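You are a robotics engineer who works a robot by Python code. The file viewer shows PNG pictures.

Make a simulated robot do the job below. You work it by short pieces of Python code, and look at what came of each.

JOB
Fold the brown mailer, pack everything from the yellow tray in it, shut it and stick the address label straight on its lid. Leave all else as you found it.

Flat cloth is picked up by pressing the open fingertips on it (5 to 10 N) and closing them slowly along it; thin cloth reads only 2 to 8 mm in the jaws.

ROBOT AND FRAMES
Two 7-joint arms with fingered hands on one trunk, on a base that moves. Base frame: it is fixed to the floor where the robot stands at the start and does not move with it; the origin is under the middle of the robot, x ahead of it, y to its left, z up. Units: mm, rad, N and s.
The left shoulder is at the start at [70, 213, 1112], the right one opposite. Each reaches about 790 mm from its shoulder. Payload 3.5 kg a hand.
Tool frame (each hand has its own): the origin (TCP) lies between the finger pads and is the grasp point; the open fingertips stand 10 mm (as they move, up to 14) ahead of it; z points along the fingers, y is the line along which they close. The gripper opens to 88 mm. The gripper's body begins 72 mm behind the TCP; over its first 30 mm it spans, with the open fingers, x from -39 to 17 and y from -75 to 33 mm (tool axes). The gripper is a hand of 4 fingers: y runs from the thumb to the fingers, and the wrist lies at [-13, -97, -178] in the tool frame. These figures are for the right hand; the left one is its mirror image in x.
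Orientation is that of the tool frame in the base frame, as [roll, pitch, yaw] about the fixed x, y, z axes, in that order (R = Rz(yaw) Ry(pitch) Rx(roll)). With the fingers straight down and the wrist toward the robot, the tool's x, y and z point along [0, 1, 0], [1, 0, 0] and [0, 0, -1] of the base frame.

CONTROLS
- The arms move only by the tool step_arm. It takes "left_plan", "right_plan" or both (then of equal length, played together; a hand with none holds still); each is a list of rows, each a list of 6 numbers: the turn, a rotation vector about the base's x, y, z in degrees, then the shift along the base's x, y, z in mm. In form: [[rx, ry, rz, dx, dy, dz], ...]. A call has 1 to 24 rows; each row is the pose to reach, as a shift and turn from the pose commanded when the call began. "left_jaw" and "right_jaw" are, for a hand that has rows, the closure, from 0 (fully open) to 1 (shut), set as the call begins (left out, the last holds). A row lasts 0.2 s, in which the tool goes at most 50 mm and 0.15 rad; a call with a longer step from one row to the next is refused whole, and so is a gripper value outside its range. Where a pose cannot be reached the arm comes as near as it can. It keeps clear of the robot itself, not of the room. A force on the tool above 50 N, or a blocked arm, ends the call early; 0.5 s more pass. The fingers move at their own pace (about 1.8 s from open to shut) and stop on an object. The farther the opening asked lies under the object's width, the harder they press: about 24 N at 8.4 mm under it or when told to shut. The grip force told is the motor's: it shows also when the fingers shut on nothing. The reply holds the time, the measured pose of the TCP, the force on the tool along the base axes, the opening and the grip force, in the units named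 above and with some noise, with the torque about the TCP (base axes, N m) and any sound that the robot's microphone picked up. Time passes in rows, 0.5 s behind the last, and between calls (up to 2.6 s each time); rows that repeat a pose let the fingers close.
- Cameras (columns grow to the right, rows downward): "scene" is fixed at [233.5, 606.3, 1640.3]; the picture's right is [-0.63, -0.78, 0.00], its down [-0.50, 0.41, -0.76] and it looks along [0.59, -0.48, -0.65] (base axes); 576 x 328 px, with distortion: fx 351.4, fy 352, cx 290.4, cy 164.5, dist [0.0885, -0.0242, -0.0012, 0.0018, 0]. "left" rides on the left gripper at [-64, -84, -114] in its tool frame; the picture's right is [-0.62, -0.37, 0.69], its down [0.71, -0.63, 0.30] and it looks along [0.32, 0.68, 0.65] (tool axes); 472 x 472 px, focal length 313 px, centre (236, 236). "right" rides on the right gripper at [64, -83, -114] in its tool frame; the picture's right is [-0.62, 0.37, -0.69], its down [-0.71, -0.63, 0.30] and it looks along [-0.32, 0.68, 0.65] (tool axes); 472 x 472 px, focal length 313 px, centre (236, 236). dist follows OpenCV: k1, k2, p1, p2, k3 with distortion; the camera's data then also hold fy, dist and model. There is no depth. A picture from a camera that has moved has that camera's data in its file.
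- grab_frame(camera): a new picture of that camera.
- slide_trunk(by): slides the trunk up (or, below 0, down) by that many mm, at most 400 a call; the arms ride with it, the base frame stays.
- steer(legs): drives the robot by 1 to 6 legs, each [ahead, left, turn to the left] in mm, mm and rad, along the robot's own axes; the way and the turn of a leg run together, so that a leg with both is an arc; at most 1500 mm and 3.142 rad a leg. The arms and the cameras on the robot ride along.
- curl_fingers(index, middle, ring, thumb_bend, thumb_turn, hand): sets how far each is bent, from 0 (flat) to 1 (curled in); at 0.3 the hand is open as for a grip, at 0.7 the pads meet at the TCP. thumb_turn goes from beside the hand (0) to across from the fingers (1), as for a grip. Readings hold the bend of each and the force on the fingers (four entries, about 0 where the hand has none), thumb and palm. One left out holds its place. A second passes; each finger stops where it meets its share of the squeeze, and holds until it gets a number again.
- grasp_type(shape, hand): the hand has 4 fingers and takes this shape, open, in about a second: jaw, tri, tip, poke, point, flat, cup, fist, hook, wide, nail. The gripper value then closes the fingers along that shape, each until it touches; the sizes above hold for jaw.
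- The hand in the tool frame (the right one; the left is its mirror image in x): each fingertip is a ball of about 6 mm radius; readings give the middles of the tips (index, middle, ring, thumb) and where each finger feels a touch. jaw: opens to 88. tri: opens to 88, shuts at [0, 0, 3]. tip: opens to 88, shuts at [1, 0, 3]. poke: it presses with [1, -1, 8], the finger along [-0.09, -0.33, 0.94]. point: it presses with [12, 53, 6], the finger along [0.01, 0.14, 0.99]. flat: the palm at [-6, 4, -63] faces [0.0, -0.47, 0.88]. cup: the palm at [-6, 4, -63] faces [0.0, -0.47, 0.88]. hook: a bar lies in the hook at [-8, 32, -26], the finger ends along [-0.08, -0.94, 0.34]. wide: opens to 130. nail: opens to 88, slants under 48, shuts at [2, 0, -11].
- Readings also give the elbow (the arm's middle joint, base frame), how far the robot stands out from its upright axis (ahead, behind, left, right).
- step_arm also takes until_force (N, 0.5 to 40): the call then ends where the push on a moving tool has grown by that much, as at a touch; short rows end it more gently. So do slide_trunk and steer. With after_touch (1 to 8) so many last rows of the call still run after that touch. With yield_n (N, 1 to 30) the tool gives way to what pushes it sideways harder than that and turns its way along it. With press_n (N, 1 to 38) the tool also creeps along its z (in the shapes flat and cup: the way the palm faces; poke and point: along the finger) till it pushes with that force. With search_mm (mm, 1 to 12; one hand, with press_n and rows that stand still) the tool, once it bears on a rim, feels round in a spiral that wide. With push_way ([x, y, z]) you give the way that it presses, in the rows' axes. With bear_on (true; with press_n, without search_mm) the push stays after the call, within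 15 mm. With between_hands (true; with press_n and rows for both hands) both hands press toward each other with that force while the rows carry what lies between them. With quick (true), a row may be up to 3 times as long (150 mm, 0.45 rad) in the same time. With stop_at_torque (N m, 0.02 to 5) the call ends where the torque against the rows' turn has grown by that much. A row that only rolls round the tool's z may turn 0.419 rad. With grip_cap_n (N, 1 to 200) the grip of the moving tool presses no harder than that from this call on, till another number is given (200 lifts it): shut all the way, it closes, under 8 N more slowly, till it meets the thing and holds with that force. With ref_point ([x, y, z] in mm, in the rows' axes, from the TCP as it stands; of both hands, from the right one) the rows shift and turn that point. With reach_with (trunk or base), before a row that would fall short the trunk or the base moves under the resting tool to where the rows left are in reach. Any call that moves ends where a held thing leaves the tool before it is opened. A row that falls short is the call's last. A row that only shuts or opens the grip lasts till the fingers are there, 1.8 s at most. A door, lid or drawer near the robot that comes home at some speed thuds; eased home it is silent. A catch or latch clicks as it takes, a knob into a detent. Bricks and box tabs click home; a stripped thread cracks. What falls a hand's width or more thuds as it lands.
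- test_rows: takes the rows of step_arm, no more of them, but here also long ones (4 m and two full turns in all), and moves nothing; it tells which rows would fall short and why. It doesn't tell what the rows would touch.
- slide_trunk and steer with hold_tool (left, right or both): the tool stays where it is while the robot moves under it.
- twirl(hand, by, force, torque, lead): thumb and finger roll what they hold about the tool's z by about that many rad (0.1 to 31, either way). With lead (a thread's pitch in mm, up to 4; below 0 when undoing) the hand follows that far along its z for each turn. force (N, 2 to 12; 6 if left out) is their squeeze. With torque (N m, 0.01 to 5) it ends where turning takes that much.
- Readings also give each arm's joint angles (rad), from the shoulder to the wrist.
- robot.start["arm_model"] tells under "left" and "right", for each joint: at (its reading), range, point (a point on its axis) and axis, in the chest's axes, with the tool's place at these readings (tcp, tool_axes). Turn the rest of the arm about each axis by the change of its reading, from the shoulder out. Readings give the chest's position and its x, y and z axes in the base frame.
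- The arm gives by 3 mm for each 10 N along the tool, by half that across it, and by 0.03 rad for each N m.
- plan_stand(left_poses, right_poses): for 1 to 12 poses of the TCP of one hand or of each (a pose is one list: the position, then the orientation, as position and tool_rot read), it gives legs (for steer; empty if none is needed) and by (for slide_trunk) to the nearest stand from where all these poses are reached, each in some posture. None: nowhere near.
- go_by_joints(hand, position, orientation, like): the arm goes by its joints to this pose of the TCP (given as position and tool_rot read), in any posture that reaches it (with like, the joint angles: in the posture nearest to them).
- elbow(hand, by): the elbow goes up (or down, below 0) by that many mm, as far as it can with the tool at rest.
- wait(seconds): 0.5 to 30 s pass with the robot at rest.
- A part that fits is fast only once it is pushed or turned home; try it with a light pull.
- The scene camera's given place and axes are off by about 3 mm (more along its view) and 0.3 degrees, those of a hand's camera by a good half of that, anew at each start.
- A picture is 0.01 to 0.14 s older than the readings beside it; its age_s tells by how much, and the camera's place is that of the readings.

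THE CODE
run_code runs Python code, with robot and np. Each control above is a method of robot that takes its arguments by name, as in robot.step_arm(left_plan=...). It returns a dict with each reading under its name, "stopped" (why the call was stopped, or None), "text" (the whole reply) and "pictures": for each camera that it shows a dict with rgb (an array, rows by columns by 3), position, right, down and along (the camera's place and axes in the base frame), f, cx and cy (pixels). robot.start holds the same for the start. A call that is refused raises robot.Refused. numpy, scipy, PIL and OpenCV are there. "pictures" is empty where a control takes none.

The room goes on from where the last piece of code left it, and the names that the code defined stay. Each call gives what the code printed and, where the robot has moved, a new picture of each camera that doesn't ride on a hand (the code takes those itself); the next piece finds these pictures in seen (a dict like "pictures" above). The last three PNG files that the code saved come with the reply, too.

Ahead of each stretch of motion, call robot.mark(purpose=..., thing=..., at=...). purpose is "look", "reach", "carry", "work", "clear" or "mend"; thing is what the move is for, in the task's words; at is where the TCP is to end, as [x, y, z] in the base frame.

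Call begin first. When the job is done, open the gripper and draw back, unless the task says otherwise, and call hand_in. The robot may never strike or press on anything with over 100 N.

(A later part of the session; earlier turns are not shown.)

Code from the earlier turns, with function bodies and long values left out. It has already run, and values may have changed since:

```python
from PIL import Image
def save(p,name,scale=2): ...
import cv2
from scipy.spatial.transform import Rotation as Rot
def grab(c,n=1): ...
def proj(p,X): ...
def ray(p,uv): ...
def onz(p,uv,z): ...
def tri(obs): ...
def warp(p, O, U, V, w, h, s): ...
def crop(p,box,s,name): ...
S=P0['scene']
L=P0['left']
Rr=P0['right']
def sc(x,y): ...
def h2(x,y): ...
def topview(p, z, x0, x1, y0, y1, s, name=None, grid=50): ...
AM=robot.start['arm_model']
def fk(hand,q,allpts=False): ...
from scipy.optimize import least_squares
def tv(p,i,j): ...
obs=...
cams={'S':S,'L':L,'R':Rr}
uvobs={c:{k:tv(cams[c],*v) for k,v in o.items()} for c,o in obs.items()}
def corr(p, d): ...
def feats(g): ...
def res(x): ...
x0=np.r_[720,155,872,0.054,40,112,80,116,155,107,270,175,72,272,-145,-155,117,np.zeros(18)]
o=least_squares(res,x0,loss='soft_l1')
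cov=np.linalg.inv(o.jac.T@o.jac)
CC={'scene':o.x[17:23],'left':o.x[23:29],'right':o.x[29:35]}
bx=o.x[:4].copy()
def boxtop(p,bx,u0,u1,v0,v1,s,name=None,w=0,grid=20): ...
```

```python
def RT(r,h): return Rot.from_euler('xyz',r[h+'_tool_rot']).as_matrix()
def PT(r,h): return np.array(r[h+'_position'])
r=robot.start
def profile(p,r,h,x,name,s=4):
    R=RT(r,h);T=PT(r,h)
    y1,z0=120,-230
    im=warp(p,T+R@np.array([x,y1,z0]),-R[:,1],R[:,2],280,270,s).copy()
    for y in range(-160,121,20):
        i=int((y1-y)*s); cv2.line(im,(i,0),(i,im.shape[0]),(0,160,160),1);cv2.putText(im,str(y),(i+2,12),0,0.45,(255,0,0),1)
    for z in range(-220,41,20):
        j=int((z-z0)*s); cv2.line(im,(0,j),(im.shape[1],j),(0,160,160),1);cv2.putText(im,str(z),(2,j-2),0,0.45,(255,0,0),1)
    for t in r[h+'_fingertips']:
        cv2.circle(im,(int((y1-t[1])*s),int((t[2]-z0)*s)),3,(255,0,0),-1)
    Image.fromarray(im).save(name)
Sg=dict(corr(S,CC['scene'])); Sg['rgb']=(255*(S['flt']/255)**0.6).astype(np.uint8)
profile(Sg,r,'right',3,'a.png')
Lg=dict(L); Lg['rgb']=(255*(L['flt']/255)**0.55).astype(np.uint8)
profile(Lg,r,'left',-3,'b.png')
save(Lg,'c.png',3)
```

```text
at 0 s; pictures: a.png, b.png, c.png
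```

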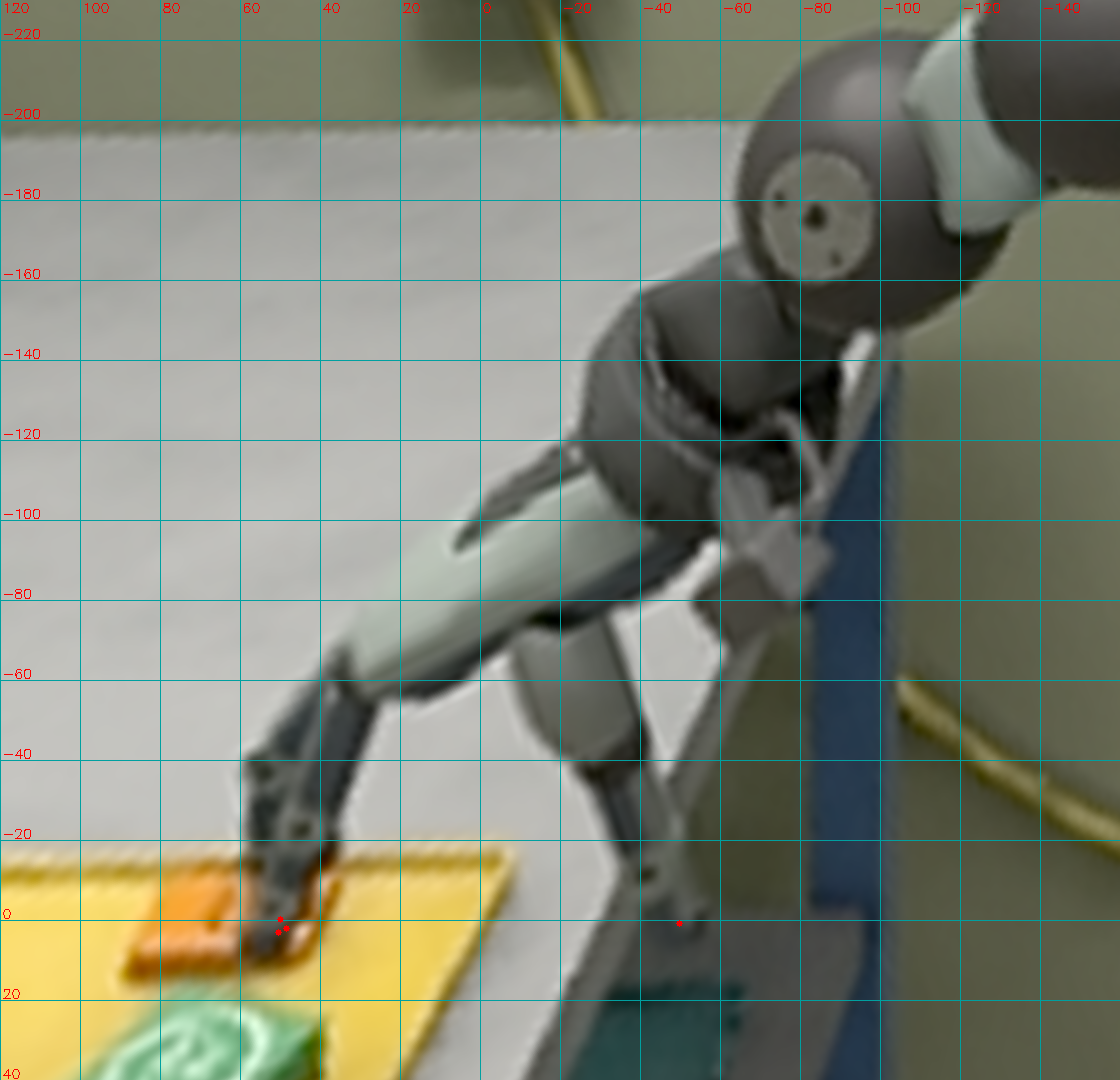

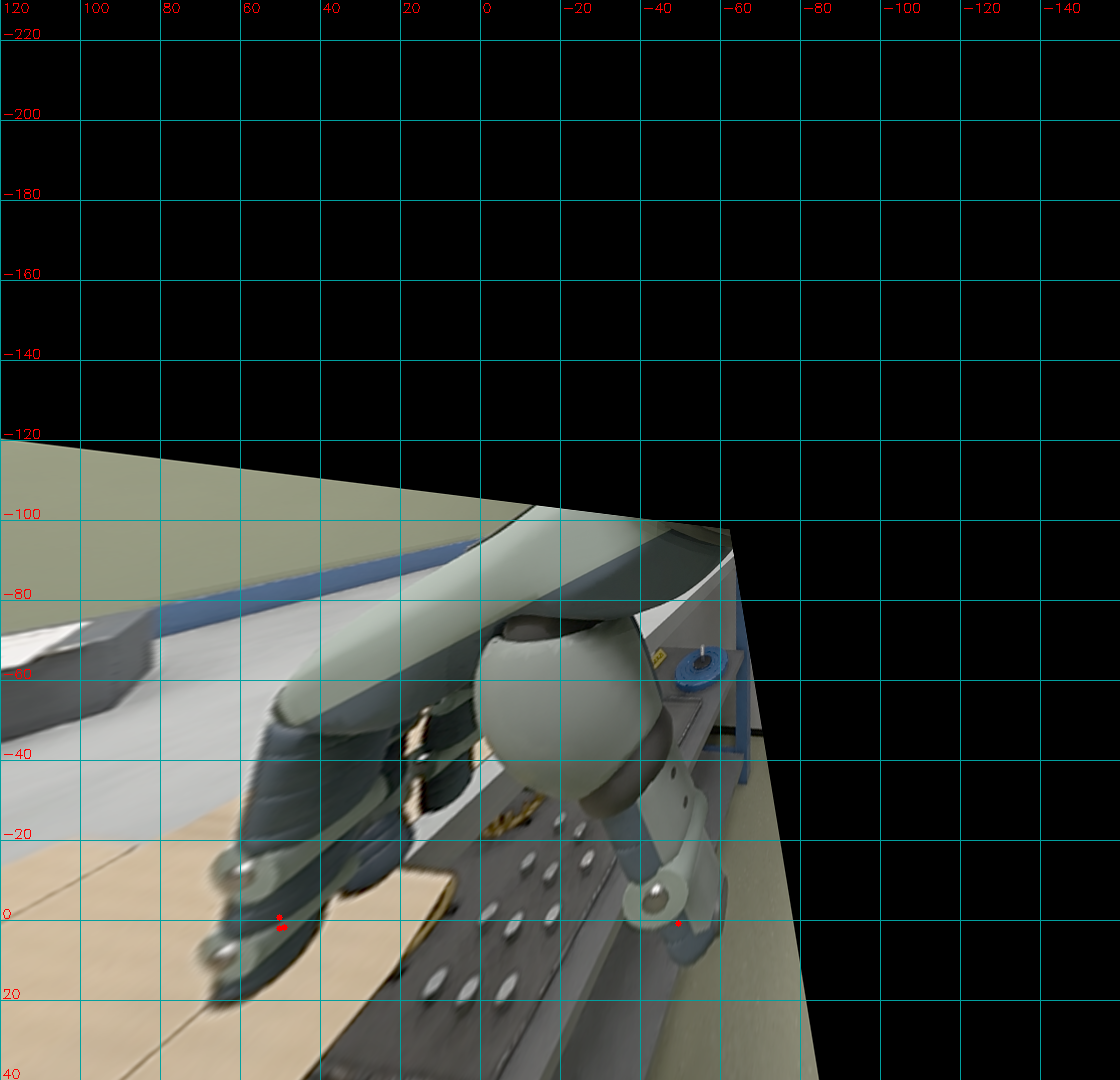

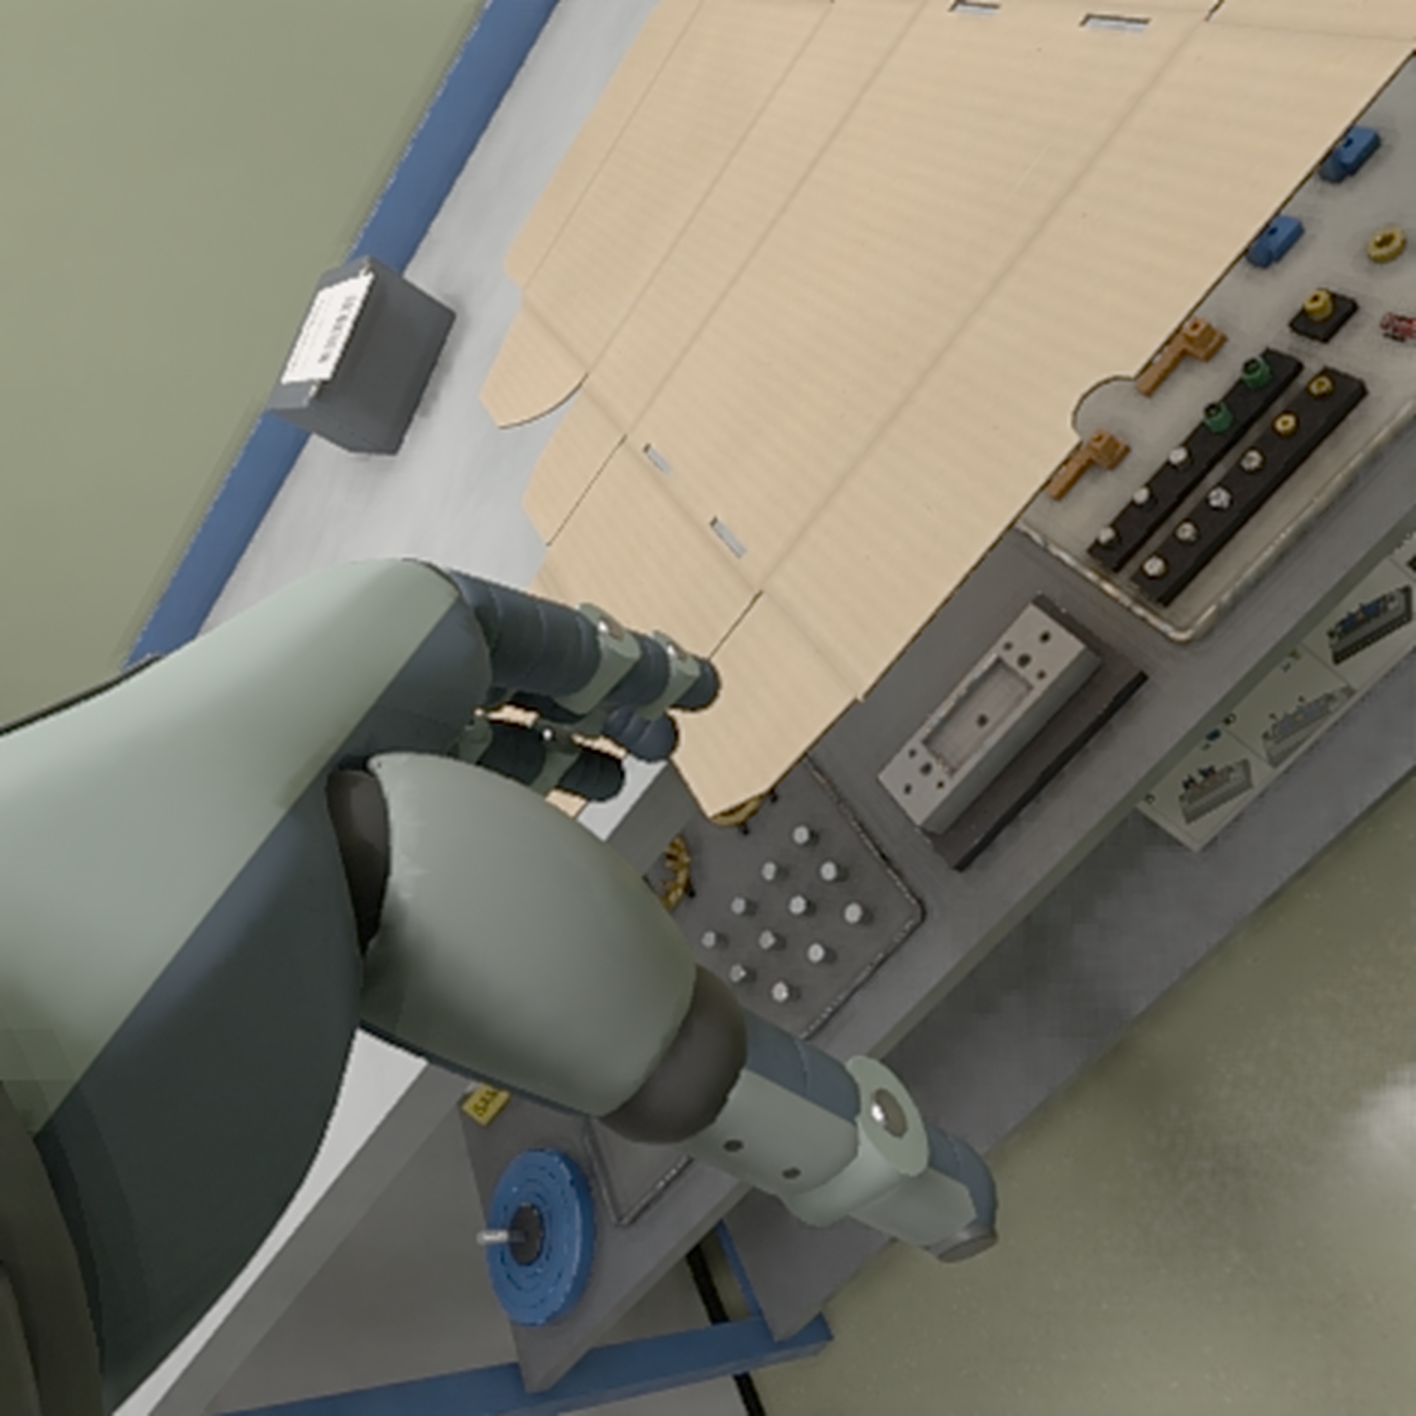

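```python
R0=np.array([[0,1,0],[1,0,0],[0,0,-1.]])
def Rx(a): return Rot.from_euler('x',a,degrees=True).as_matrix()
def Ry(a): return Rot.from_euler('y',a,degrees=True).as_matrix()
def Rz(a): return Rot.from_euler('z',a,degrees=True).as_matrix()
def ori(yaw,pitch=0,roll=0):
    # pitch>0 lifts tool z toward forward; roll about forward axis (right-handed)
    return Rz(yaw)@Rx(roll)@Ry(-pitch)@R0
def spat(yaw,slant,roll=0):
    return Rz(yaw)@Ry(slant)@Rx(roll)@Ry(-28)@R0
_A={h:(np.array(AM[h]['axis'])/np.linalg.norm(AM[h]['axis'],axis=1)[:,None],np.array(AM[h]['point']),np.array(AM[h]['at']),np.array(AM[h]['tcp']),np.array(AM[h]['tool_axes']).T,np.array(AM[h]['range'])) for h in AM}
def rod(a,t):
    K=np.array([[0,-a[2],a[1]],[a[2],0,-a[0]],[-a[1],a[0],0]]); return np.eye(3)+np.sin(t)*K+(1-np.cos(t))*K@K
def fk(h,q):
    ax,pt,at,tcp,ta,rg=_A[h]; R=np.eye(3);t=np.zeros(3);pts=np.zeros((7,3));axs=np.zeros((7,3))
    for i in range(7):
        pts[i]=R@pt[i]+t;axs[i]=R@ax[i]; Ri=rod(ax[i],q[i]-at[i]); t=R@(pt[i]-Ri@pt[i])+t; R=R@Ri
    return R@tcp+t,R@ta,pts,axs
def ik(h,T,R,q0,it=60,null=0.15):
    rg=_A[h][5]; q=np.array(q0,float); mid=rg.mean(1);hw=(rg[:,1]-rg[:,0])/2
    for k in range(it):
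        t,r,pts,axs=fk(h,q)
        e=np.r_[(T-t)/300,Rot.from_matrix(R@r.T).as_rotvec()]
        J=np.vstack([np.cross(axs,t-pts).T/300,axs.T])
        s=(q-mid)/hw; g=-np.sign(s)*np.abs(s)**7*null*(k<it-8)
        W=np.ones(7)
        for _ in range(3):
            Jw=J*W; Ji=Jw.T@np.linalg.inv(Jw@Jw.T+1e-4*np.eye(6))
            dq=W*(Ji@e+(np.eye(7)-Ji@Jw)@g)
            bad=((q+dq>rg[:,1])&(q>=rg[:,1]-1e-6))|((q+dq<rg[:,0])&(q<=rg[:,0]+1e-6))
            if not bad.any(): break
            W[bad]=0
        m=np.abs(dq).max()
        if m>0.3: dq*=0.3/m
        q=np.clip(q+dq,rg[:,0],rg[:,1])
    t,r,pts,axs=fk(h,q)
    err=np.linalg.norm(T-t)+300*np.linalg.norm(Rot.from_matrix(R@r.T).as_rotvec())
    return q,err,np.minimum(q-rg[:,0],rg[:,1]-q).min(),pts
TIPF=np.array([-9,89,-17.])
def tcp_for(pt,R,off): return np.array(pt,float)-R@off
# poses in box frame (box pulled back by 70 for the later ones), right hand
def keyposes():
    K={}
    K['hold']=('left',np.array([15,50,9.]),ori(-15))
    K['rock']=('left',np.array([-85,50,9.]),ori(0,15))
    for n,pt,R in [('fw0',[-128,-55,-14],spat(20,5)),('fw1',[-62,-55,52],spat(20,5)),
       ('bw0',[-70+200,-125,8],spat(90,15)),('bw1',[-70+30,-125,140],spat(90,10)),('be1',[-70+25,-100,45],spat(90,15)),
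       ('fe0',[-70-90,-170,45],spat(45,15)),('sw0',[-70-50,-185,-14],spat(45,0)),('sw1',[-70,-120,130],spat(80,0))]:
        K[n]=('right',tcp_for(pt,R,TIPF),R)
    K['pinch']=('right',np.array([-70,-116,30.]),ori(90))
    return K
for dist,side,zt in [(560,0,1111),(500,0,1111),(560,0,1230),(500,0,1230),(560,0,1000),(620,0,1111)]:
    print('box centre ahead',dist,'chest z',zt)
    qs={h:_A[h][2].copy() for h in _A}; last={}
    for n,(h,T,R) in keyposes().items():
        Tc=T+np.array([dist,side,879-zt])
        t0,r0,_,_=fk(h,qs[h]); rv=Rot.from_matrix(R@r0.T).as_rotvec(); worst=0
        for s in np.linspace(0,1,6)[1:]:
            q,err,mg,pts=ik(h,t0+(Tc-t0)*s,Rot.from_rotvec(rv*s).as_matrix()@r0,qs[h],it=25); qs[h]=q; worst=max(worst,err)
        print('  ',n,q,'err %.1f %.1f mg %.2f'%(err,worst,mg),'elbow',(pts[3]+[0,0,zt]).round())
```

```text
box centre ahead 560 chest z 1111
   hold [ 2.24  0.01  0.48  1.66  0.32  0.04 -0.18] err 0.0 0.0 mg 0.41 elbow [ 314.  202. 1274.]
   rock [ 2.2  -0.03  0.83  2.17  1.08  0.63  0.57] err 0.0 0.0 mg 0.34 elbow [ 316.  184. 1270.]
   fw0 [ 1.54  0.5   0.95  2.51  0.89  1.56 -0.29] err 0.1 11.6 mg 0.00 elbow [ 337. -334. 1088.]
   fw1 [ 1.88  0.59  0.98  2.47  0.76  1.16 -0.4 ] err 0.0 0.7 mg 0.04 elbow [ 317. -358. 1175.]
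   bw0 [ 1.38  0.22  0.93  0.03 -0.   -1.59 -1.82] err 77.4 77.4 mg 0.00 elbow [ 352. -255. 1041.]
   bw1 [ 2.21  0.58  0.09  1.34 -0.96 -0.98 -1.14] err 0.0 0.0 mg 0.50 elbow [ 283. -371. 1238.]
   be1 [ 2.1   0.48  0.06  1.43 -0.78 -0.8  -1.38] err 0.0 0.0 mg 0.68 elbow [ 308. -347. 1220.]
   fe0 [ 2.68  0.66 -0.59  2.51 -0.67  0.05 -1.68] err 12.7 12.7 mg 0.00 elbow [ 188. -406. 1301.]
   sw0 [ 2.08  0.97 -0.26  2.18 -0.94  0.01 -1.92] err 0.0 0.0 mg 0.33 elbow [ 221. -460. 1166.]
   sw1 [ 2.33  0.69 -0.03  1.73 -0.86 -0.69 -1.37] err 0.0 0.0 mg 0.61 elbow [ 251. -402. 1247.]
   pinch [ 2.3   0.21  0.08  1.65 -0.56 -0.64 -1.32] err 0.0 0.0 mg 0.61 elbow [ 302. -272. 1283.]
box centre ahead 500 chest z 1111
   hold [ 2.33  0.05  0.55  1.93  0.4   0.19 -0.1 ] err 0.0 0.0 mg 0.45 elbow [ 299.  212. 1297.]
   rock [ 2.28 -0.22  0.87  2.38  1.22  0.6   0.98] err 0.0 0.0 mg 0.13 elbow [ 293.  128. 1283.]
   fw0 [ 1.93 -0.4   0.56  2.51  1.47  1.21  1.27] err 106.5 106.5 mg 0.00 elbow [ 324.  -83. 1183.]
   fw1 [ 2.1  -0.4   0.58  2.51  1.47  1.17  1.32] err 44.1 44.1 mg 0.00 elbow [ 308.  -83. 1225.]
   bw0 [ 1.47  0.33  0.86  0.28 -0.04 -1.48 -1.82] err 0.0 0.0 mg 0.24 elbow [ 350. -288. 1063.]
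   bw1 [ 2.43  0.91  0.38  1.76 -0.02 -0.97 -1.76] err 0.0 0.0 mg 0.53 elbow [ 210. -440. 1238.]
   be1 [ 2.23  0.82  0.39  1.8  -0.03 -0.75 -1.86] err 0.0 0.0 mg 0.71 elbow [ 248. -422. 1218.]
   fe0 [ 2.84  0.83 -0.82  2.51 -0.56 -0.13 -1.85] err 64.3 64.3 mg 0.00 elbow [ 140. -444. 1282.]
   sw0 [ 2.16  1.09 -0.46  2.33 -0.96 -0.05 -2.15] err 0.0 0.0 mg 0.18 elbow [ 186. -480. 1160.]
   sw1 [ 2.48  0.61 -0.29  1.99 -0.97 -0.6  -1.49] err 0.0 0.0 mg 0.49 elbow [ 234. -390. 1281.]
   pinch [ 2.43  0.13 -0.05  1.93 -0.66 -0.48 -1.37] err 0.0 0.0 mg 0.53 elbow [ 279. -252. 1315.]
box centre ahead 560 chest z 1230
   hold [ 1.91 -0.02  0.45  1.51  0.29  0.23 -0.26] err 0.0 0.0 mg 0.39 elbow [ 354.  196. 1305.]
   rock [1.74 0.   0.8  1.94 1.15 0.95 0.46] err 0.0 0.0 mg 0.32 elbow [ 362.  193. 1260.]
   fw0 [ 1.55 -0.21  0.21  2.14  0.28  1.62  0.02] err 0.0 0.0 mg 0.19 elbow [ 354. -145. 1198.]
   fw1 [ 1.88 -0.39  0.19  2.2   0.5   1.36  0.46] err 0.0 0.0 mg 0.02 elbow [ 334.  -97. 1287.]
   bw0 [ 1.2   0.21  0.99  0.03 -0.   -1.46 -1.94] err 114.2 114.2 mg 0.00 elbow [ 335. -251. 1109.]
   bw1 [ 1.91  0.55  0.1   1.24 -0.97 -0.85 -1.32] err 0.0 0.0 mg 0.50 elbow [ 316. -364. 1288.]
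   be1 [ 1.73  0.47  0.16  1.22 -0.78 -0.73 -1.5 ] err 0.0 0.0 mg 0.68 elbow [ 333. -342. 1246.]
   fe0 [ 2.04  0.83 -0.3   2.31 -0.84  0.23 -1.94] err 0.0 0.0 mg 0.20 elbow [ 252. -436. 1293.]
   sw0 [ 1.36  0.97  0.28  1.79 -0.99 -0.01 -1.94] err 0.0 0.0 mg 0.48 elbow [ 230. -453. 1168.]
   sw1 [ 1.91  0.79  0.24  1.6  -0.7  -0.67 -1.63] err 0.0 0.0 mg 0.77 elbow [ 276. -418. 1276.]
   pinch [ 1.97  0.28  0.22  1.55 -0.38 -0.51 -1.55] err 0.0 0.0 mg 0.68 elbow [ 341. -288. 1317.]
box centre ahead 500 chest z 1230
   hold [ 1.97  0.01  0.49  1.78  0.35  0.42 -0.18] err 0.0 0.0 mg 0.41 elbow [ 348.  202. 1323.]
   rock [ 1.81 -0.34  0.64  2.12  1.37  0.87  1.1 ] err 0.0 0.0 mg 0.06 elbow [ 338.   99. 1272.]
   fw0 [1.21 0.19 0.65 2.2  1.01 1.88 0.1 ] err 0.0 44.9 mg 0.12 elbow [ 333. -250. 1106.]
   fw1 [1.62 0.14 0.6  2.34 0.83 1.61 0.09] err 0.0 0.0 mg 0.18 elbow [ 362. -238. 1222.]
   bw0 [ 1.15  0.18 -2.18  0.08  0.    1.53  1.14] err 42.0 63.4 mg 0.05 elbow [ 335. -289. 1130.]
   bw1 [ 1.11  0.27 -1.69  0.03  1.47  2.01  2.53] err 105.8 105.8 mg 0.00 elbow [ 316. -320. 1111.]
   be1 [ 0.98  0.28 -1.95  0.03  1.47  1.78  2.42] err 94.3 94.3 mg 0.00 elbow [ 303. -319. 1085.]
   fe0 [ 0.42  0.51 -1.35  0.03  1.47  1.61  2.28] err 323.3 323.3 mg 0.00 elbow [ 161. -382. 1006.]
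   sw0 [ 0.28  0.39 -1.34  0.03  1.47  1.29  2.02] err 184.0 184.0 mg 0.00 elbow [ 135. -351.  977.]
   sw1 [ 0.94  0.29 -1.41  0.03  1.47  2.01  2.46] err 153.5 153.5 mg 0.00 elbow [ 287. -323. 1065.]
   pinch [ 1.13  0.12 -2.57  0.03  1.47  1.45  2.7 ] err 149.9 149.9 mg 0.00 elbow [ 341. -265. 1130.]
box centre ahead 560 chest z 1000
   hold [ 2.48  0.03  0.52  1.64  0.36 -0.22 -0.17] err 0.0 0.0 mg 0.44 elbow [ 268.  209. 1219.]
   rock [2.48 0.15 1.   2.2  1.09 0.32 0.4 ] err 0.0 0.0 mg 0.31 elbow [ 261.  232. 1224.]
   fw0 [ 2.63 -0.4   0.46  2.51  0.28  0.95  0.43] err 74.8 74.8 mg 0.00 elbow [ 220.  -86. 1220.]
   fw1 [ 2.85 -0.02  0.37  2.51  0.07  0.69 -0.03] err 14.5 14.5 mg 0.00 elbow [ 178. -197. 1275.]
   bw0 [ 1.59  0.26  0.9   0.12 -0.   -1.66 -1.7 ] err 63.2 63.2 mg 0.09 elbow [ 359. -266.  989.]
   bw1 [ 2.36  0.63  0.25  1.25 -0.97 -1.19 -0.87] err 0.0 0.0 mg 0.49 elbow [ 257. -381. 1153.]
   be1 [ 2.35  0.49  0.07  1.45 -0.83 -0.95 -1.17] err 0.0 0.0 mg 0.62 elbow [ 273. -351. 1163.]
   fe0 [ 2.97  0.19 -0.78  2.51 -0.9  -0.28 -1.28] err 22.3 22.3 mg 0.00 elbow [ 136. -288. 1279.]
   sw0 [ 2.52  0.63 -0.66  2.4  -1.11 -0.04 -1.7 ] err 0.0 0.0 mg 0.11 elbow [ 218. -400. 1174.]
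   sw1 [ 2.59  0.6  -0.12  1.69 -1.03 -0.77 -1.04] err 0.0 0.0 mg 0.38 elbow [ 218. -383. 1191.]
   pinch [ 2.51  0.18  0.03  1.58 -0.75 -0.83 -1.06] err 0.0 0.0 mg 0.45 elbow [ 261. -265. 1219.]
box centre ahead 620 chest z 1111
   hold [ 2.11 -0.05  0.42  1.34  0.27 -0.13 -0.24] err 0.0 0.0 mg 0.36 elbow [ 332.  188. 1242.]
   rock [2.13 0.07 0.81 1.94 0.92 0.59 0.24] err 0.0 0.0 mg 0.47 elbow [ 328.  213. 1252.]
   fw0 [ 2.11 -0.31  0.12  2.36 -0.18  1.32 -0.14] err 0.0 0.0 mg 0.09 elbow [ 322. -119. 1230.]
   fw1 [ 2.21  0.28  0.46  2.27  0.08  0.96 -0.52] err 0.0 0.0 mg 0.24 elbow [ 312. -283. 1262.]
   bw0 [ 1.47  0.33  0.95  0.33 -0.   -1.4  -1.77] err 147.6 147.6 mg 0.30 elbow [ 351. -286. 1067.]
   bw1 [ 1.97  0.67  0.73  1.08 -0.07 -1.25 -1.67] err 0.0 0.0 mg 0.76 elbow [ 299. -381. 1188.]
   be1 [ 1.88  0.59  0.61  1.13 -0.18 -1.06 -1.68] err 0.0 0.0 mg 0.95 elbow [ 317. -363. 1166.]
   fe0 [ 2.53  1.54  0.47  2.36  0.58  0.06 -1.63] err 0.0 0.0 mg 0.15 elbow [ 100. -507. 1114.]
   sw0 [ 1.85  1.31  0.47  2.03 -0.32 -0.08 -1.9 ] err 0.0 0.0 mg 0.48 elbow [ 160. -494. 1112.]
   sw1 [ 2.02  0.92  0.7   1.5  -0.15 -0.9  -1.63] err 0.0 0.0 mg 0.95 elbow [ 251. -436. 1176.]
   pinch [ 2.08  0.4   0.57  1.35  0.05 -0.85 -1.63] err 0.0 0.0 mg 0.80 elbow [ 322. -313. 1225.]
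at 0 s; pictures: none, as the robot has not moved
```

```python
rng=np.random.default_rng(0)
def best(h,Tc,R,seeds=None):
    out=[]
    for q0 in seeds or [_A[h][2],np.array([1.9,0.8,0.4,1.6,0,0,-1.0 if h=='right' else 1.0])]:
        q,err,mg,pts=ik(h,Tc,R,q0,it=35)
        out.append((mg if err<1 else -err,q,pts))
    return max(out,key=lambda a:a[0])
for zt in (1060,1111,1170):
  print('chest',zt)
  for yaw,sl in [(20,5),(45,5),(60,5),(45,15)]:
    R=spat(yaw,sl); print('  fw0',yaw,sl,[ '%d:%.2f'%(d,best('right',tcp_for([d-128,-45,879-14-zt],R,TIPF),R)[0]) for d in (520,550,580,610)])
  for yaw,sl in [(90,15),(80,15),(90,25)]:
    R=spat(yaw,sl); print('  bw0',yaw,sl,[ '%d:%.2f'%(d,best('right',tcp_for([d,-110,879+8-zt],R,TIPF),R)[0]) for d in (580,610,640,670)])
```

```text
chest 1060
  fw0 20 5 ['520:-86.30', '550:-39.66', '580:-16.37', '610:0.03']
  fw0 45 5 ['520:-43.08', '550:-12.89', '580:0.06', '610:0.16']
  fw0 60 5 ['520:0.03', '550:0.13', '580:0.24', '610:0.35']
  fw0 45 15 ['520:-54.66', '550:-21.24', '580:0.04', '610:0.15']
  bw0 90 15 ['580:0.90', '610:0.77', '640:0.28', '670:-38.75']
  bw0 80 15 ['580:0.94', '610:1.00', '640:0.87', '670:0.48']
  bw0 90 25 ['580:0.90', '610:0.82', '640:0.47', '670:-30.22']
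chest 1111
  fw0 20 5 ['520:-53.94', '550:-3.00', '580:0.06', '610:0.16']
  fw0 45 5 ['520:-1.90', '550:0.08', '580:0.17', '610:0.26']
  fw0 60 5 ['520:0.14', '550:0.23', '580:0.33', '610:0.44']
  fw0 45 15 ['520:-22.83', '550:0.02', '580:0.12', '610:0.22']
  bw0 90 15 ['580:0.94', '610:0.67', '640:-10.37', '670:-47.66']
  bw0 80 15 ['580:1.04', '610:0.97', '640:0.77', '670:0.31']
  bw0 90 25 ['580:0.88', '610:0.82', '640:0.36', '670:-35.16']
chest 1170
  fw0 20 5 ['520:0.11', '550:0.17', '580:0.23', '610:0.21']
  fw0 45 5 ['520:0.18', '550:0.25', '580:0.33', '610:0.42']
  fw0 60 5 ['520:0.31', '550:0.39', '580:0.49', '610:0.59']
  fw0 45 15 ['520:0.08', '550:0.16', '580:0.25', '610:0.34']
  bw0 90 15 ['580:0.82', '610:0.43', '640:-27.13', '670:-64.07']
  bw0 80 15 ['580:1.00', '610:0.90', '640:0.56', '670:-17.27']
  bw0 90 25 ['580:0.86', '610:0.68', '640:-10.35', '670:-47.49']
at 0 s; pictures: none, as the robot has not moved
```

```python
ST={'r':robot.start}
def upd(r):
    ST['r']=r; return r
def show(r,hs=('left','right')):
    print('t',r['clock'],'stopped',r['stopped'])
    for h in hs:
        print(' ',h,'pos',np.array(r[h+'_position']),'box',toB(r[h+'_position']),'F',r[h+'_ft_force'],'T',r[h+'_wrist_torque'],'w',r[h+'_gripper_width'],'ff',r[h+'_finger forces'],'q',np.array(r[h+'_joint angles']))
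    ex=[l for l in r['text'].split('\n') if not l.startswith(('left_','right_','clock','trunk travel','robot x','stands out','chest '))]
    if ex: print('  TEXT:',' | '.join(ex))
def BR(): return Rz(np.degrees(bx[3]))
def toW(p): return bx[:3]+np.array(p,float)@BR().T
def toB(p): return (np.array(p,float)-bx[:3])@BR()
robot.mark(purpose='reach',thing='brown mailer',at=[571,402,1006])
r=upd(robot.steer(legs=[[152.8,117.5,0.056]]))
print(r['text'])
```

```text
clock: 2.2
left_position: [574.6, 403.0, 1006.2]
left_tool_rot: [-3.139, -0.002, 1.633]
left_ft_force: [-0.1, -0.1, 0.0]
left_wrist_torque: [-0.02, 0.01, 0.0]
left_gripper_width: 87.7
left_grasp_force: 0.1
left_shape: jaw
left_bend: [0.3, 0.3, 0.3, 0.3, 0.97]
left_finger forces: [0.1, 0.0, 0.0, 0.0, 0.0, 0.1]
left_fingertips: [[-5.0, 48.9, 1.8], [9.0, 50.1, 2.1], [22.8, 50.2, -0.6], [-0.2, -49.7, 0.9]]
left_joint angles: [2.944, -0.154, -0.4, 2.346, -0.394, -0.016, -0.161]
left_elbow: [297.5, 305.9, 1393.3]
right_position: [723.1, -2.3, 1105.9]
right_tool_rot: [-3.14, 0.0, 1.631]
right_ft_force: [0.6, 0.1, -0.1]
right_wrist_torque: [-0.01, 0.0, 0.03]
right_gripper_width: 88.0
right_grasp_force: 0.1
right_shape: jaw
right_bend: [0.3, 0.3, 0.3, 0.3, 0.97]
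right_finger forces: [0.0, 0.0, 0.1, 0.0, 0.0, 0.0]
right_fingertips: [[5.1, 48.4, 2.0], [-8.2, 50.4, 3.1], [-22.6, 49.8, -0.2], [-0.2, -49.8, 0.9]]
right_joint angles: [2.697, 0.305, 0.616, 1.674, 0.74, -0.382, -0.264]
right_elbow: [386.8, -150.3, 1358.7]
trunk travel left (down, up): [-675.0, 165.0]
robot x, y, heading: [153.8, 120.8, 0.057]
stands out: [623.0, 265.0, 312.0, 358.0]
chest position: [159.0, 121.6, 1111.6]
chest axes: [[0.9981, 0.0608, -0.0023], [-0.0608, 0.9982, 0.0002], [0.0023, -0.0001, 1.0]]
at 2 s; pictures: scene
```

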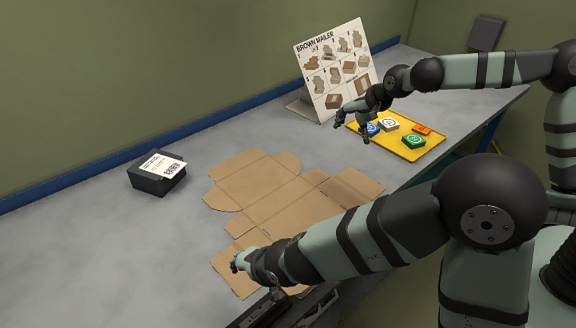

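```python
P1={c:grab(c,8) for c in ['scene','left','right']}; R1=ST['r']
save(P1['left'],'a.png',2);save(P1['right'],'b.png',2)
crop(P1['scene'],(335,95,460,170),10,'c.png')
from scipy.interpolate import PchipInterpolator
def cur(h): return PT(ST['r'],h),RT(ST['r'],h)
def W(p,R): return toW(p),BR()@R     # box-frame pose -> world pose
def Wt(pt,R,off): return W(np.array(pt,float)-R@np.array(off,float),R)
def dense(start,wps,n=40):
    ps=[start]+list(wps)
    T=np.array([p[0] for p in ps]); 
    d=[max(np.linalg.norm(T[i+1]-T[i]),300*Rot.from_matrix(ps[i+1][1]@ps[i][1].T).magnitude(),1e-3) for i in range(len(ps)-1)]
    s=np.r_[0,np.cumsum(d)]
    Q=np.array([Rot.from_matrix(p[1]).as_quat() for p in ps])
    for i in range(1,len(Q)):
        if Q[i]@Q[i-1]<0: Q[i]*=-1
    ss=np.linspace(0,s[-1],400)
    Td=PchipInterpolator(s,T)(ss); Qd=PchipInterpolator(s,Q)(ss); Rd=Rot.from_quat(Qd)
    return Td,Rd
def path(start,wps,v=40,w=0.125,n=None,ease=True):
    Td,Rd=dense(start,wps)
    c=np.maximum(np.linalg.norm(np.diff(Td,axis=0),axis=1)/v,(Rd[1:]*Rd[:-1].inv()).magnitude()/w)
    c=np.r_[0,np.cumsum(c+1e-9)]
    if n is None: n=max(1,int(np.ceil(c[-1]+(1 if ease and c[-1]>2 else 0))))
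    st=np.ones(n)
    if ease and n>=4: st[0]=0.55; st[-1]=0.45
    tt=np.cumsum(st)/st.sum()*c[-1]
    idx=np.interp(tt,c,np.arange(len(c)))
    out=[]
    for x in idx:
        i=min(int(x),len(c)-2);f=x-i
        out.append((Td[i]*(1-f)+Td[i+1]*f,(Rot.from_rotvec((Rd[i+1]*Rd[i].inv()).as_rotvec()*f)*Rd[i]).as_matrix()))
    return out
def rows(start,ps):
    return [[float(round(a,3)) for a in np.r_[Rot.from_matrix(R@start[1].T).as_rotvec(degrees=True),T-start[0]]] for T,R in ps]
CMD={'left':None,'right':None}
def base(h): return CMD[h] if CMD[h] is not None else cur(h)
def plan(left=None,right=None,v=40,w=0.125,ease=True,n=None):
    wp={h:x for h,x in (('left',left),('right',right)) if x is not None}
    if n is None: n=max(len(path(base(h),x,v,w,ease=ease)) for h,x in wp.items())
    return {h:path(base(h),x,v,w,n=n,ease=ease) for h,x in wp.items()}
def test(pl):
    n=len(next(iter(pl.values()))); idx=np.unique(np.linspace(0,n-1,min(n,24)).round().astype(int))
    r=robot.test_rows(**{h+'_plan':rows(base(h),[ps[i] for i in idx]) for h,ps in pl.items()}); print(n,'rows:',r['text']); return r
def run(pl,quiet=False,**kw):
    n=len(next(iter(pl.values()))); k=int(np.ceil(n/24)); cuts=np.linspace(0,n,k+1).round().astype(int)
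    for a,b in zip(cuts[:-1],cuts[1:]):
        r=upd(robot.step_arm(**{h+'_plan':rows(base(h),ps[a:b]) for h,ps in pl.items()},**kw))
        for h,ps in pl.items():
            CMD[h]=ps[b-1] if r['stopped'] is None and not any(x in kw for x in ('press_n','yield_n')) else None
        if r['stopped'] is not None: break
    if not quiet:
        show(r)
        for h,ps in pl.items(): print('  err',h,(PT(r,h)-ps[-1][0])@BR(),Rot.from_matrix(RT(r,h)@ps[-1][1].T).as_rotvec(degrees=True))
    return r
def mark(p,t,at): robot.mark(purpose=p,thing=t,at=[float(round(a,1)) for a in at])
print(toB(cur('left')[0]),toB(cur('right')[0]))
Lw=[W([-40,130,105],ori(-12)),W([3,35,30],ori(-25))]
Rw=[W([-120,-150,160],spat(25,18)),Wt([-175,-85,25],spat(45,8),TIPF),Wt([-170,-85,-16],spat(45,5),TIPF)]
pl=plan(Lw,Rw); test(pl);
```

```text
[-125.53  256.69  127.27] [  -0.38 -156.41  226.97]
12 rows: right hand would fall short: row 6, 7, 8, 9, 10, 11, 12 (row 6: joint 4 at its end (1 is at the shoulder); short by 14.0 mm and 0.035 rad; another posture of the arm reaches the last pose; with reach_with the robot looks for a place from which the rows are in reach)
left fingertips at the last pose, as now bent (base frame): [[759.0, 167.0, 907.0], [765.0, 179.0, 906.0], [770.0, 192.0, 909.0], [669.0, 208.0, 908.0]]
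right fingertips at the last pose, as now bent (base frame): [[520.0, 47.0, 830.0], [531.0, 38.0, 829.0], [541.0, 28.0, 832.0], [463.0, -25.0, 792.0]]
at 2 s; pictures: scene, a.png, b.png, c.png
```

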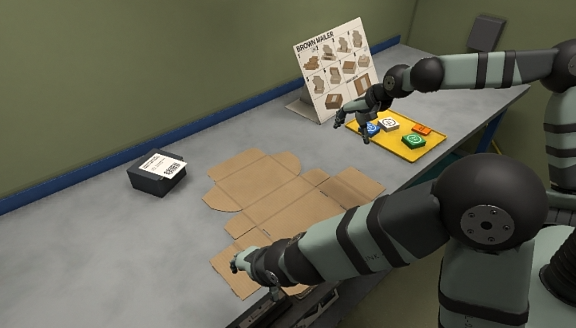

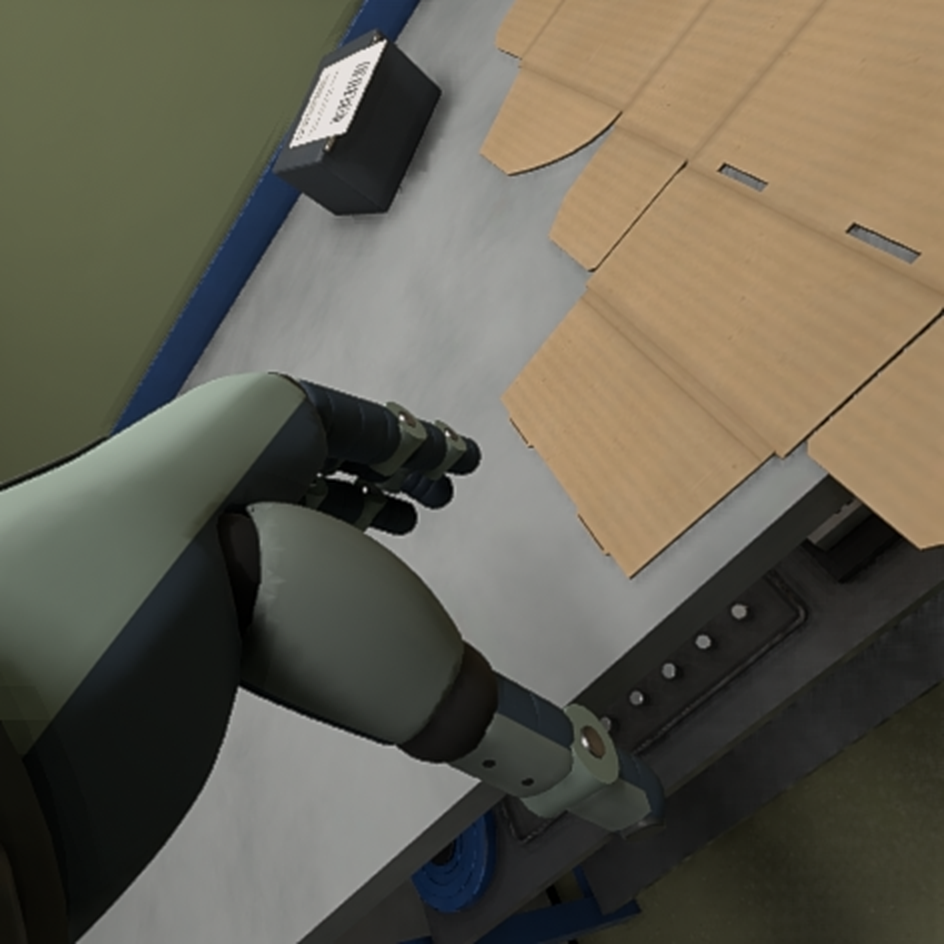

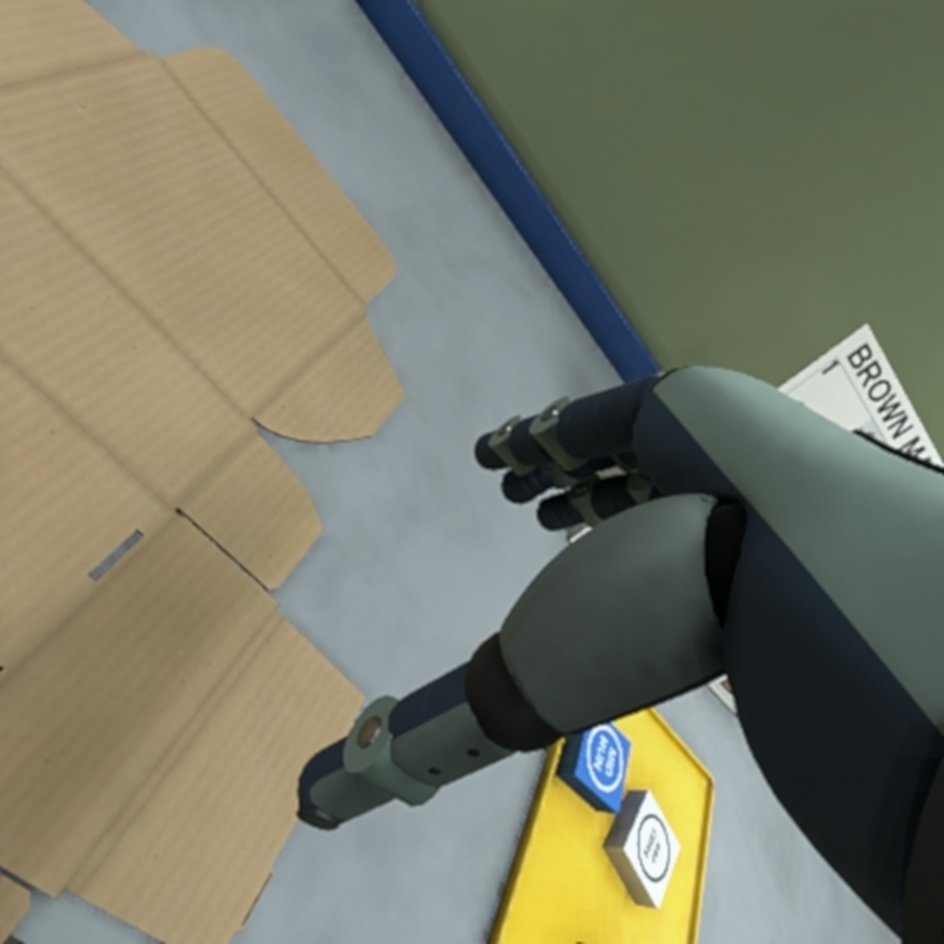

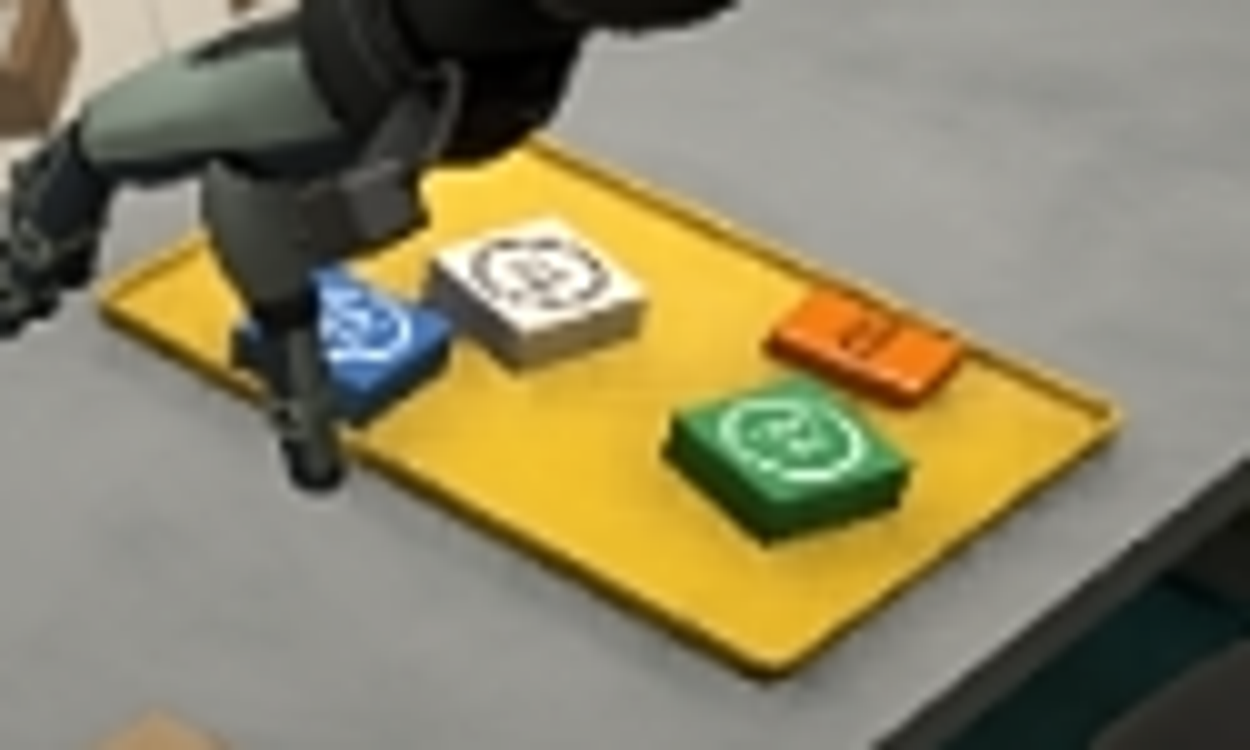

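```python
mark('reach','brown mailer front wall',toW([-190,-130,-40]))
r=upd(robot.grasp_type(shape='flat',hand='right'))
print(r['right_fingertips'],r['right_bend'],r['right_gripper_width'])
Sx=grab('scene',8);Sg=dict(corr(Sx,CC['scene'])); Sg['rgb']=(255*(Sx['flt']/255)**0.6).astype(np.uint8)
profile(Sg,r,'right',10,'a.png')
save(grab('right',4),'b.png',2)
```

```text
[[9.7, 77.9, -17.6], [-8.5, 85.0, -12.1], [-27.2, 78.0, -16.4], [42.1, 42.7, -37.2]] [0.02, 0.04, 0.04, 0.32, 0.1] 0.1
at 3 s; pictures: scene, a.png, b.png
```

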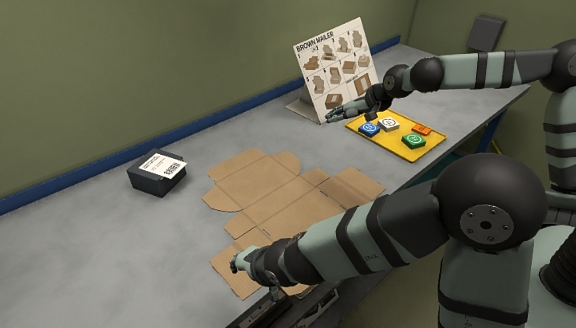

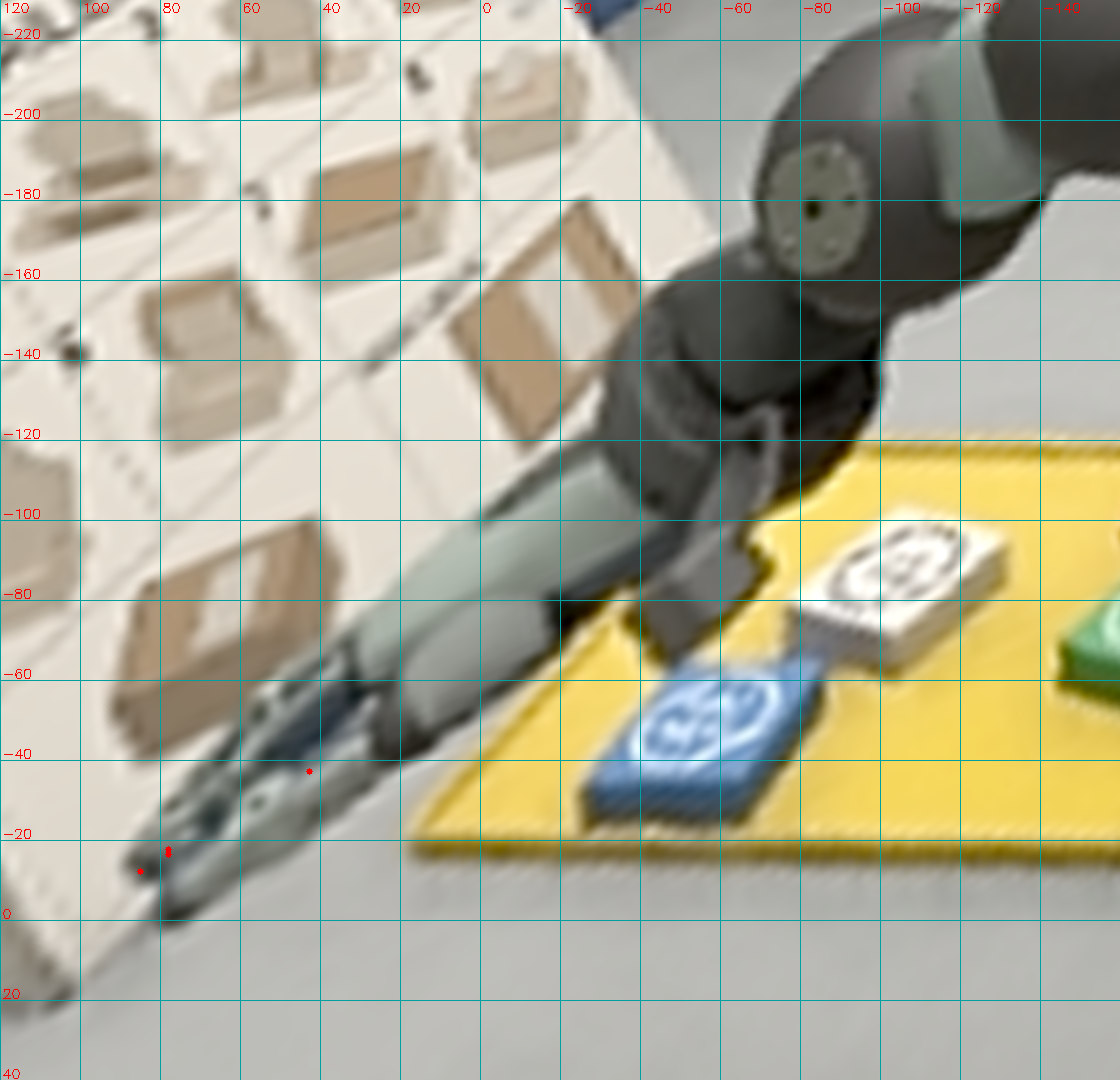

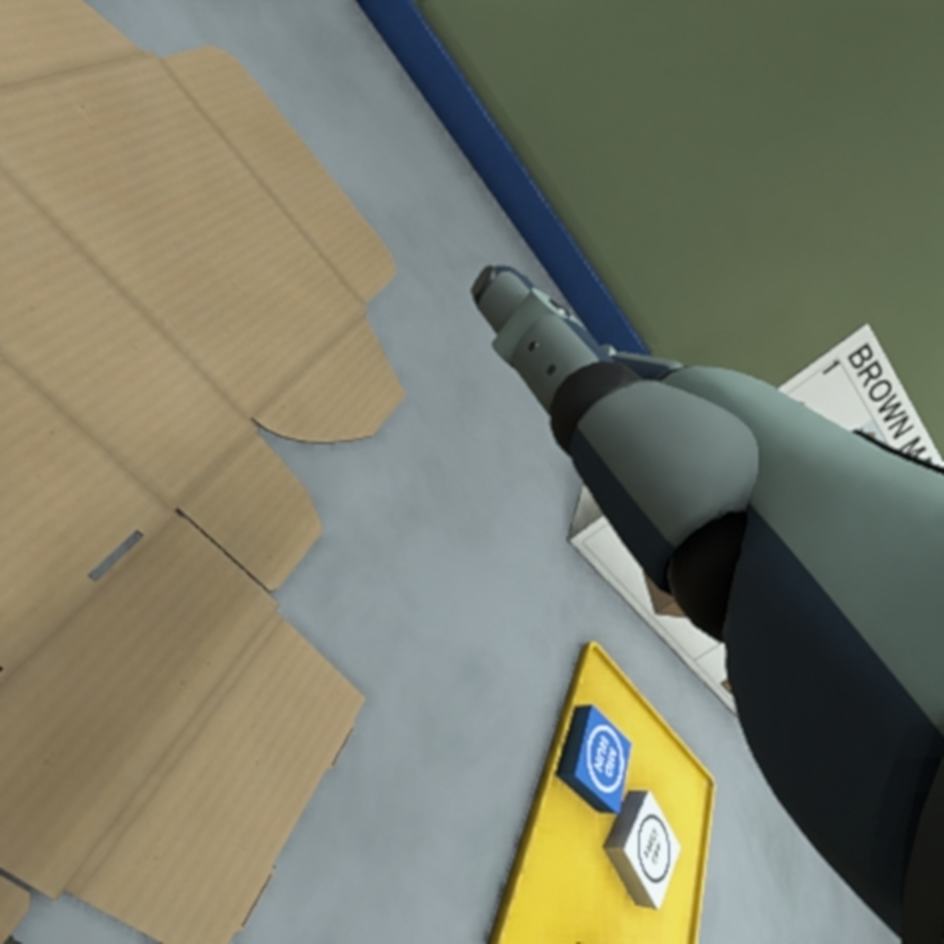

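```python
TIPF=np.array([-8.5,85,-12.1])
for yaw,sl,v in [(50,0,-70),(60,0,-70),(60,-5,-60),(70,0,-60)]:
    R=spat(yaw,sl)
    Rw=[Wt([-95,-120,130],spat(yaw*0.75,12),TIPF),Wt([-172,v-25,25],spat(yaw,sl+3),TIPF),Wt([-172,v-25,-25],R,TIPF),Wt([-135,v,-22],R,TIPF),Wt([-115,v,35],R,TIPF),Wt([-60,v,52],R,TIPF)]
    print(yaw,sl,v); pl=plan(Lw,Rw); test(pl)
```

```text
50 0 -70
16 rows: right hand would fall short: row 7, 8, 9, 10, 11, 12 (row 7: joint 4 at its end (1 is at the shoulder); short by 41.0 mm and 0.105 rad; another posture of the arm reaches the last pose; with reach_with the robot looks for a place from which the rows are in reach)
left fingertips at the last pose, as now bent (base frame): [[758.0, 166.0, 907.0], [764.0, 178.0, 906.0], [769.0, 191.0, 909.0], [668.0, 207.0, 908.0]]
right fingertips at the last pose, as now bent (base frame): [[637.0, 85.0, 933.0], [657.0, 80.0, 932.0], [667.0, 63.0, 932.0], [587.0, 72.0, 934.0]]
60 0 -70
17 rows: every row is in reach
left fingertips at the last pose, as now bent (base frame): [[758.0, 166.0, 907.0], [764.0, 178.0, 906.0], [769.0, 191.0, 909.0], [668.0, 207.0, 908.0]]
right fingertips at the last pose, as now bent (base frame): [[636.0, 81.0, 933.0], [657.0, 80.0, 932.0], [670.0, 65.0, 932.0], [590.0, 60.0, 934.0]]
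60 -5 -60
17 rows: every row is in reach
left fingertips at the last pose, as now bent (base frame): [[758.0, 166.0, 907.0], [764.0, 178.0, 906.0], [769.0, 191.0, 909.0], [668.0, 207.0, 908.0]]
right fingertips at the last pose, as now bent (base frame): [[636.0, 91.0, 932.0], [657.0, 91.0, 932.0], [669.0, 75.0, 931.0], [589.0, 70.0, 930.0]]
70 0 -60
18 rows: every row is in reach
left fingertips at the last pose, as now bent (base frame): [[758.0, 166.0, 907.0], [764.0, 178.0, 906.0], [769.0, 191.0, 909.0], [668.0, 207.0, 908.0]]
right fingertips at the last pose, as now bent (base frame): [[636.0, 88.0, 933.0], [657.0, 91.0, 932.0], [672.0, 78.0, 932.0], [594.0, 59.0, 934.0]]
at 3 s; pictures: scene
```

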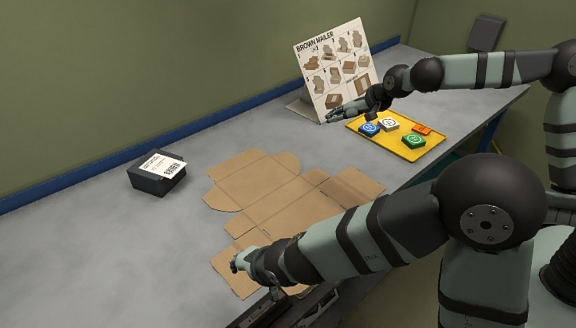

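```python
from matplotlib.path import Path as MPath
```

```text
Traceback (most recent call last):
  File "code14", line 2, in <module>
    from matplotlib.path import Path as MPath
ModuleNotFoundError: No module named 'matplotlib'
at 3 s; pictures: none, as the robot has not moved
```

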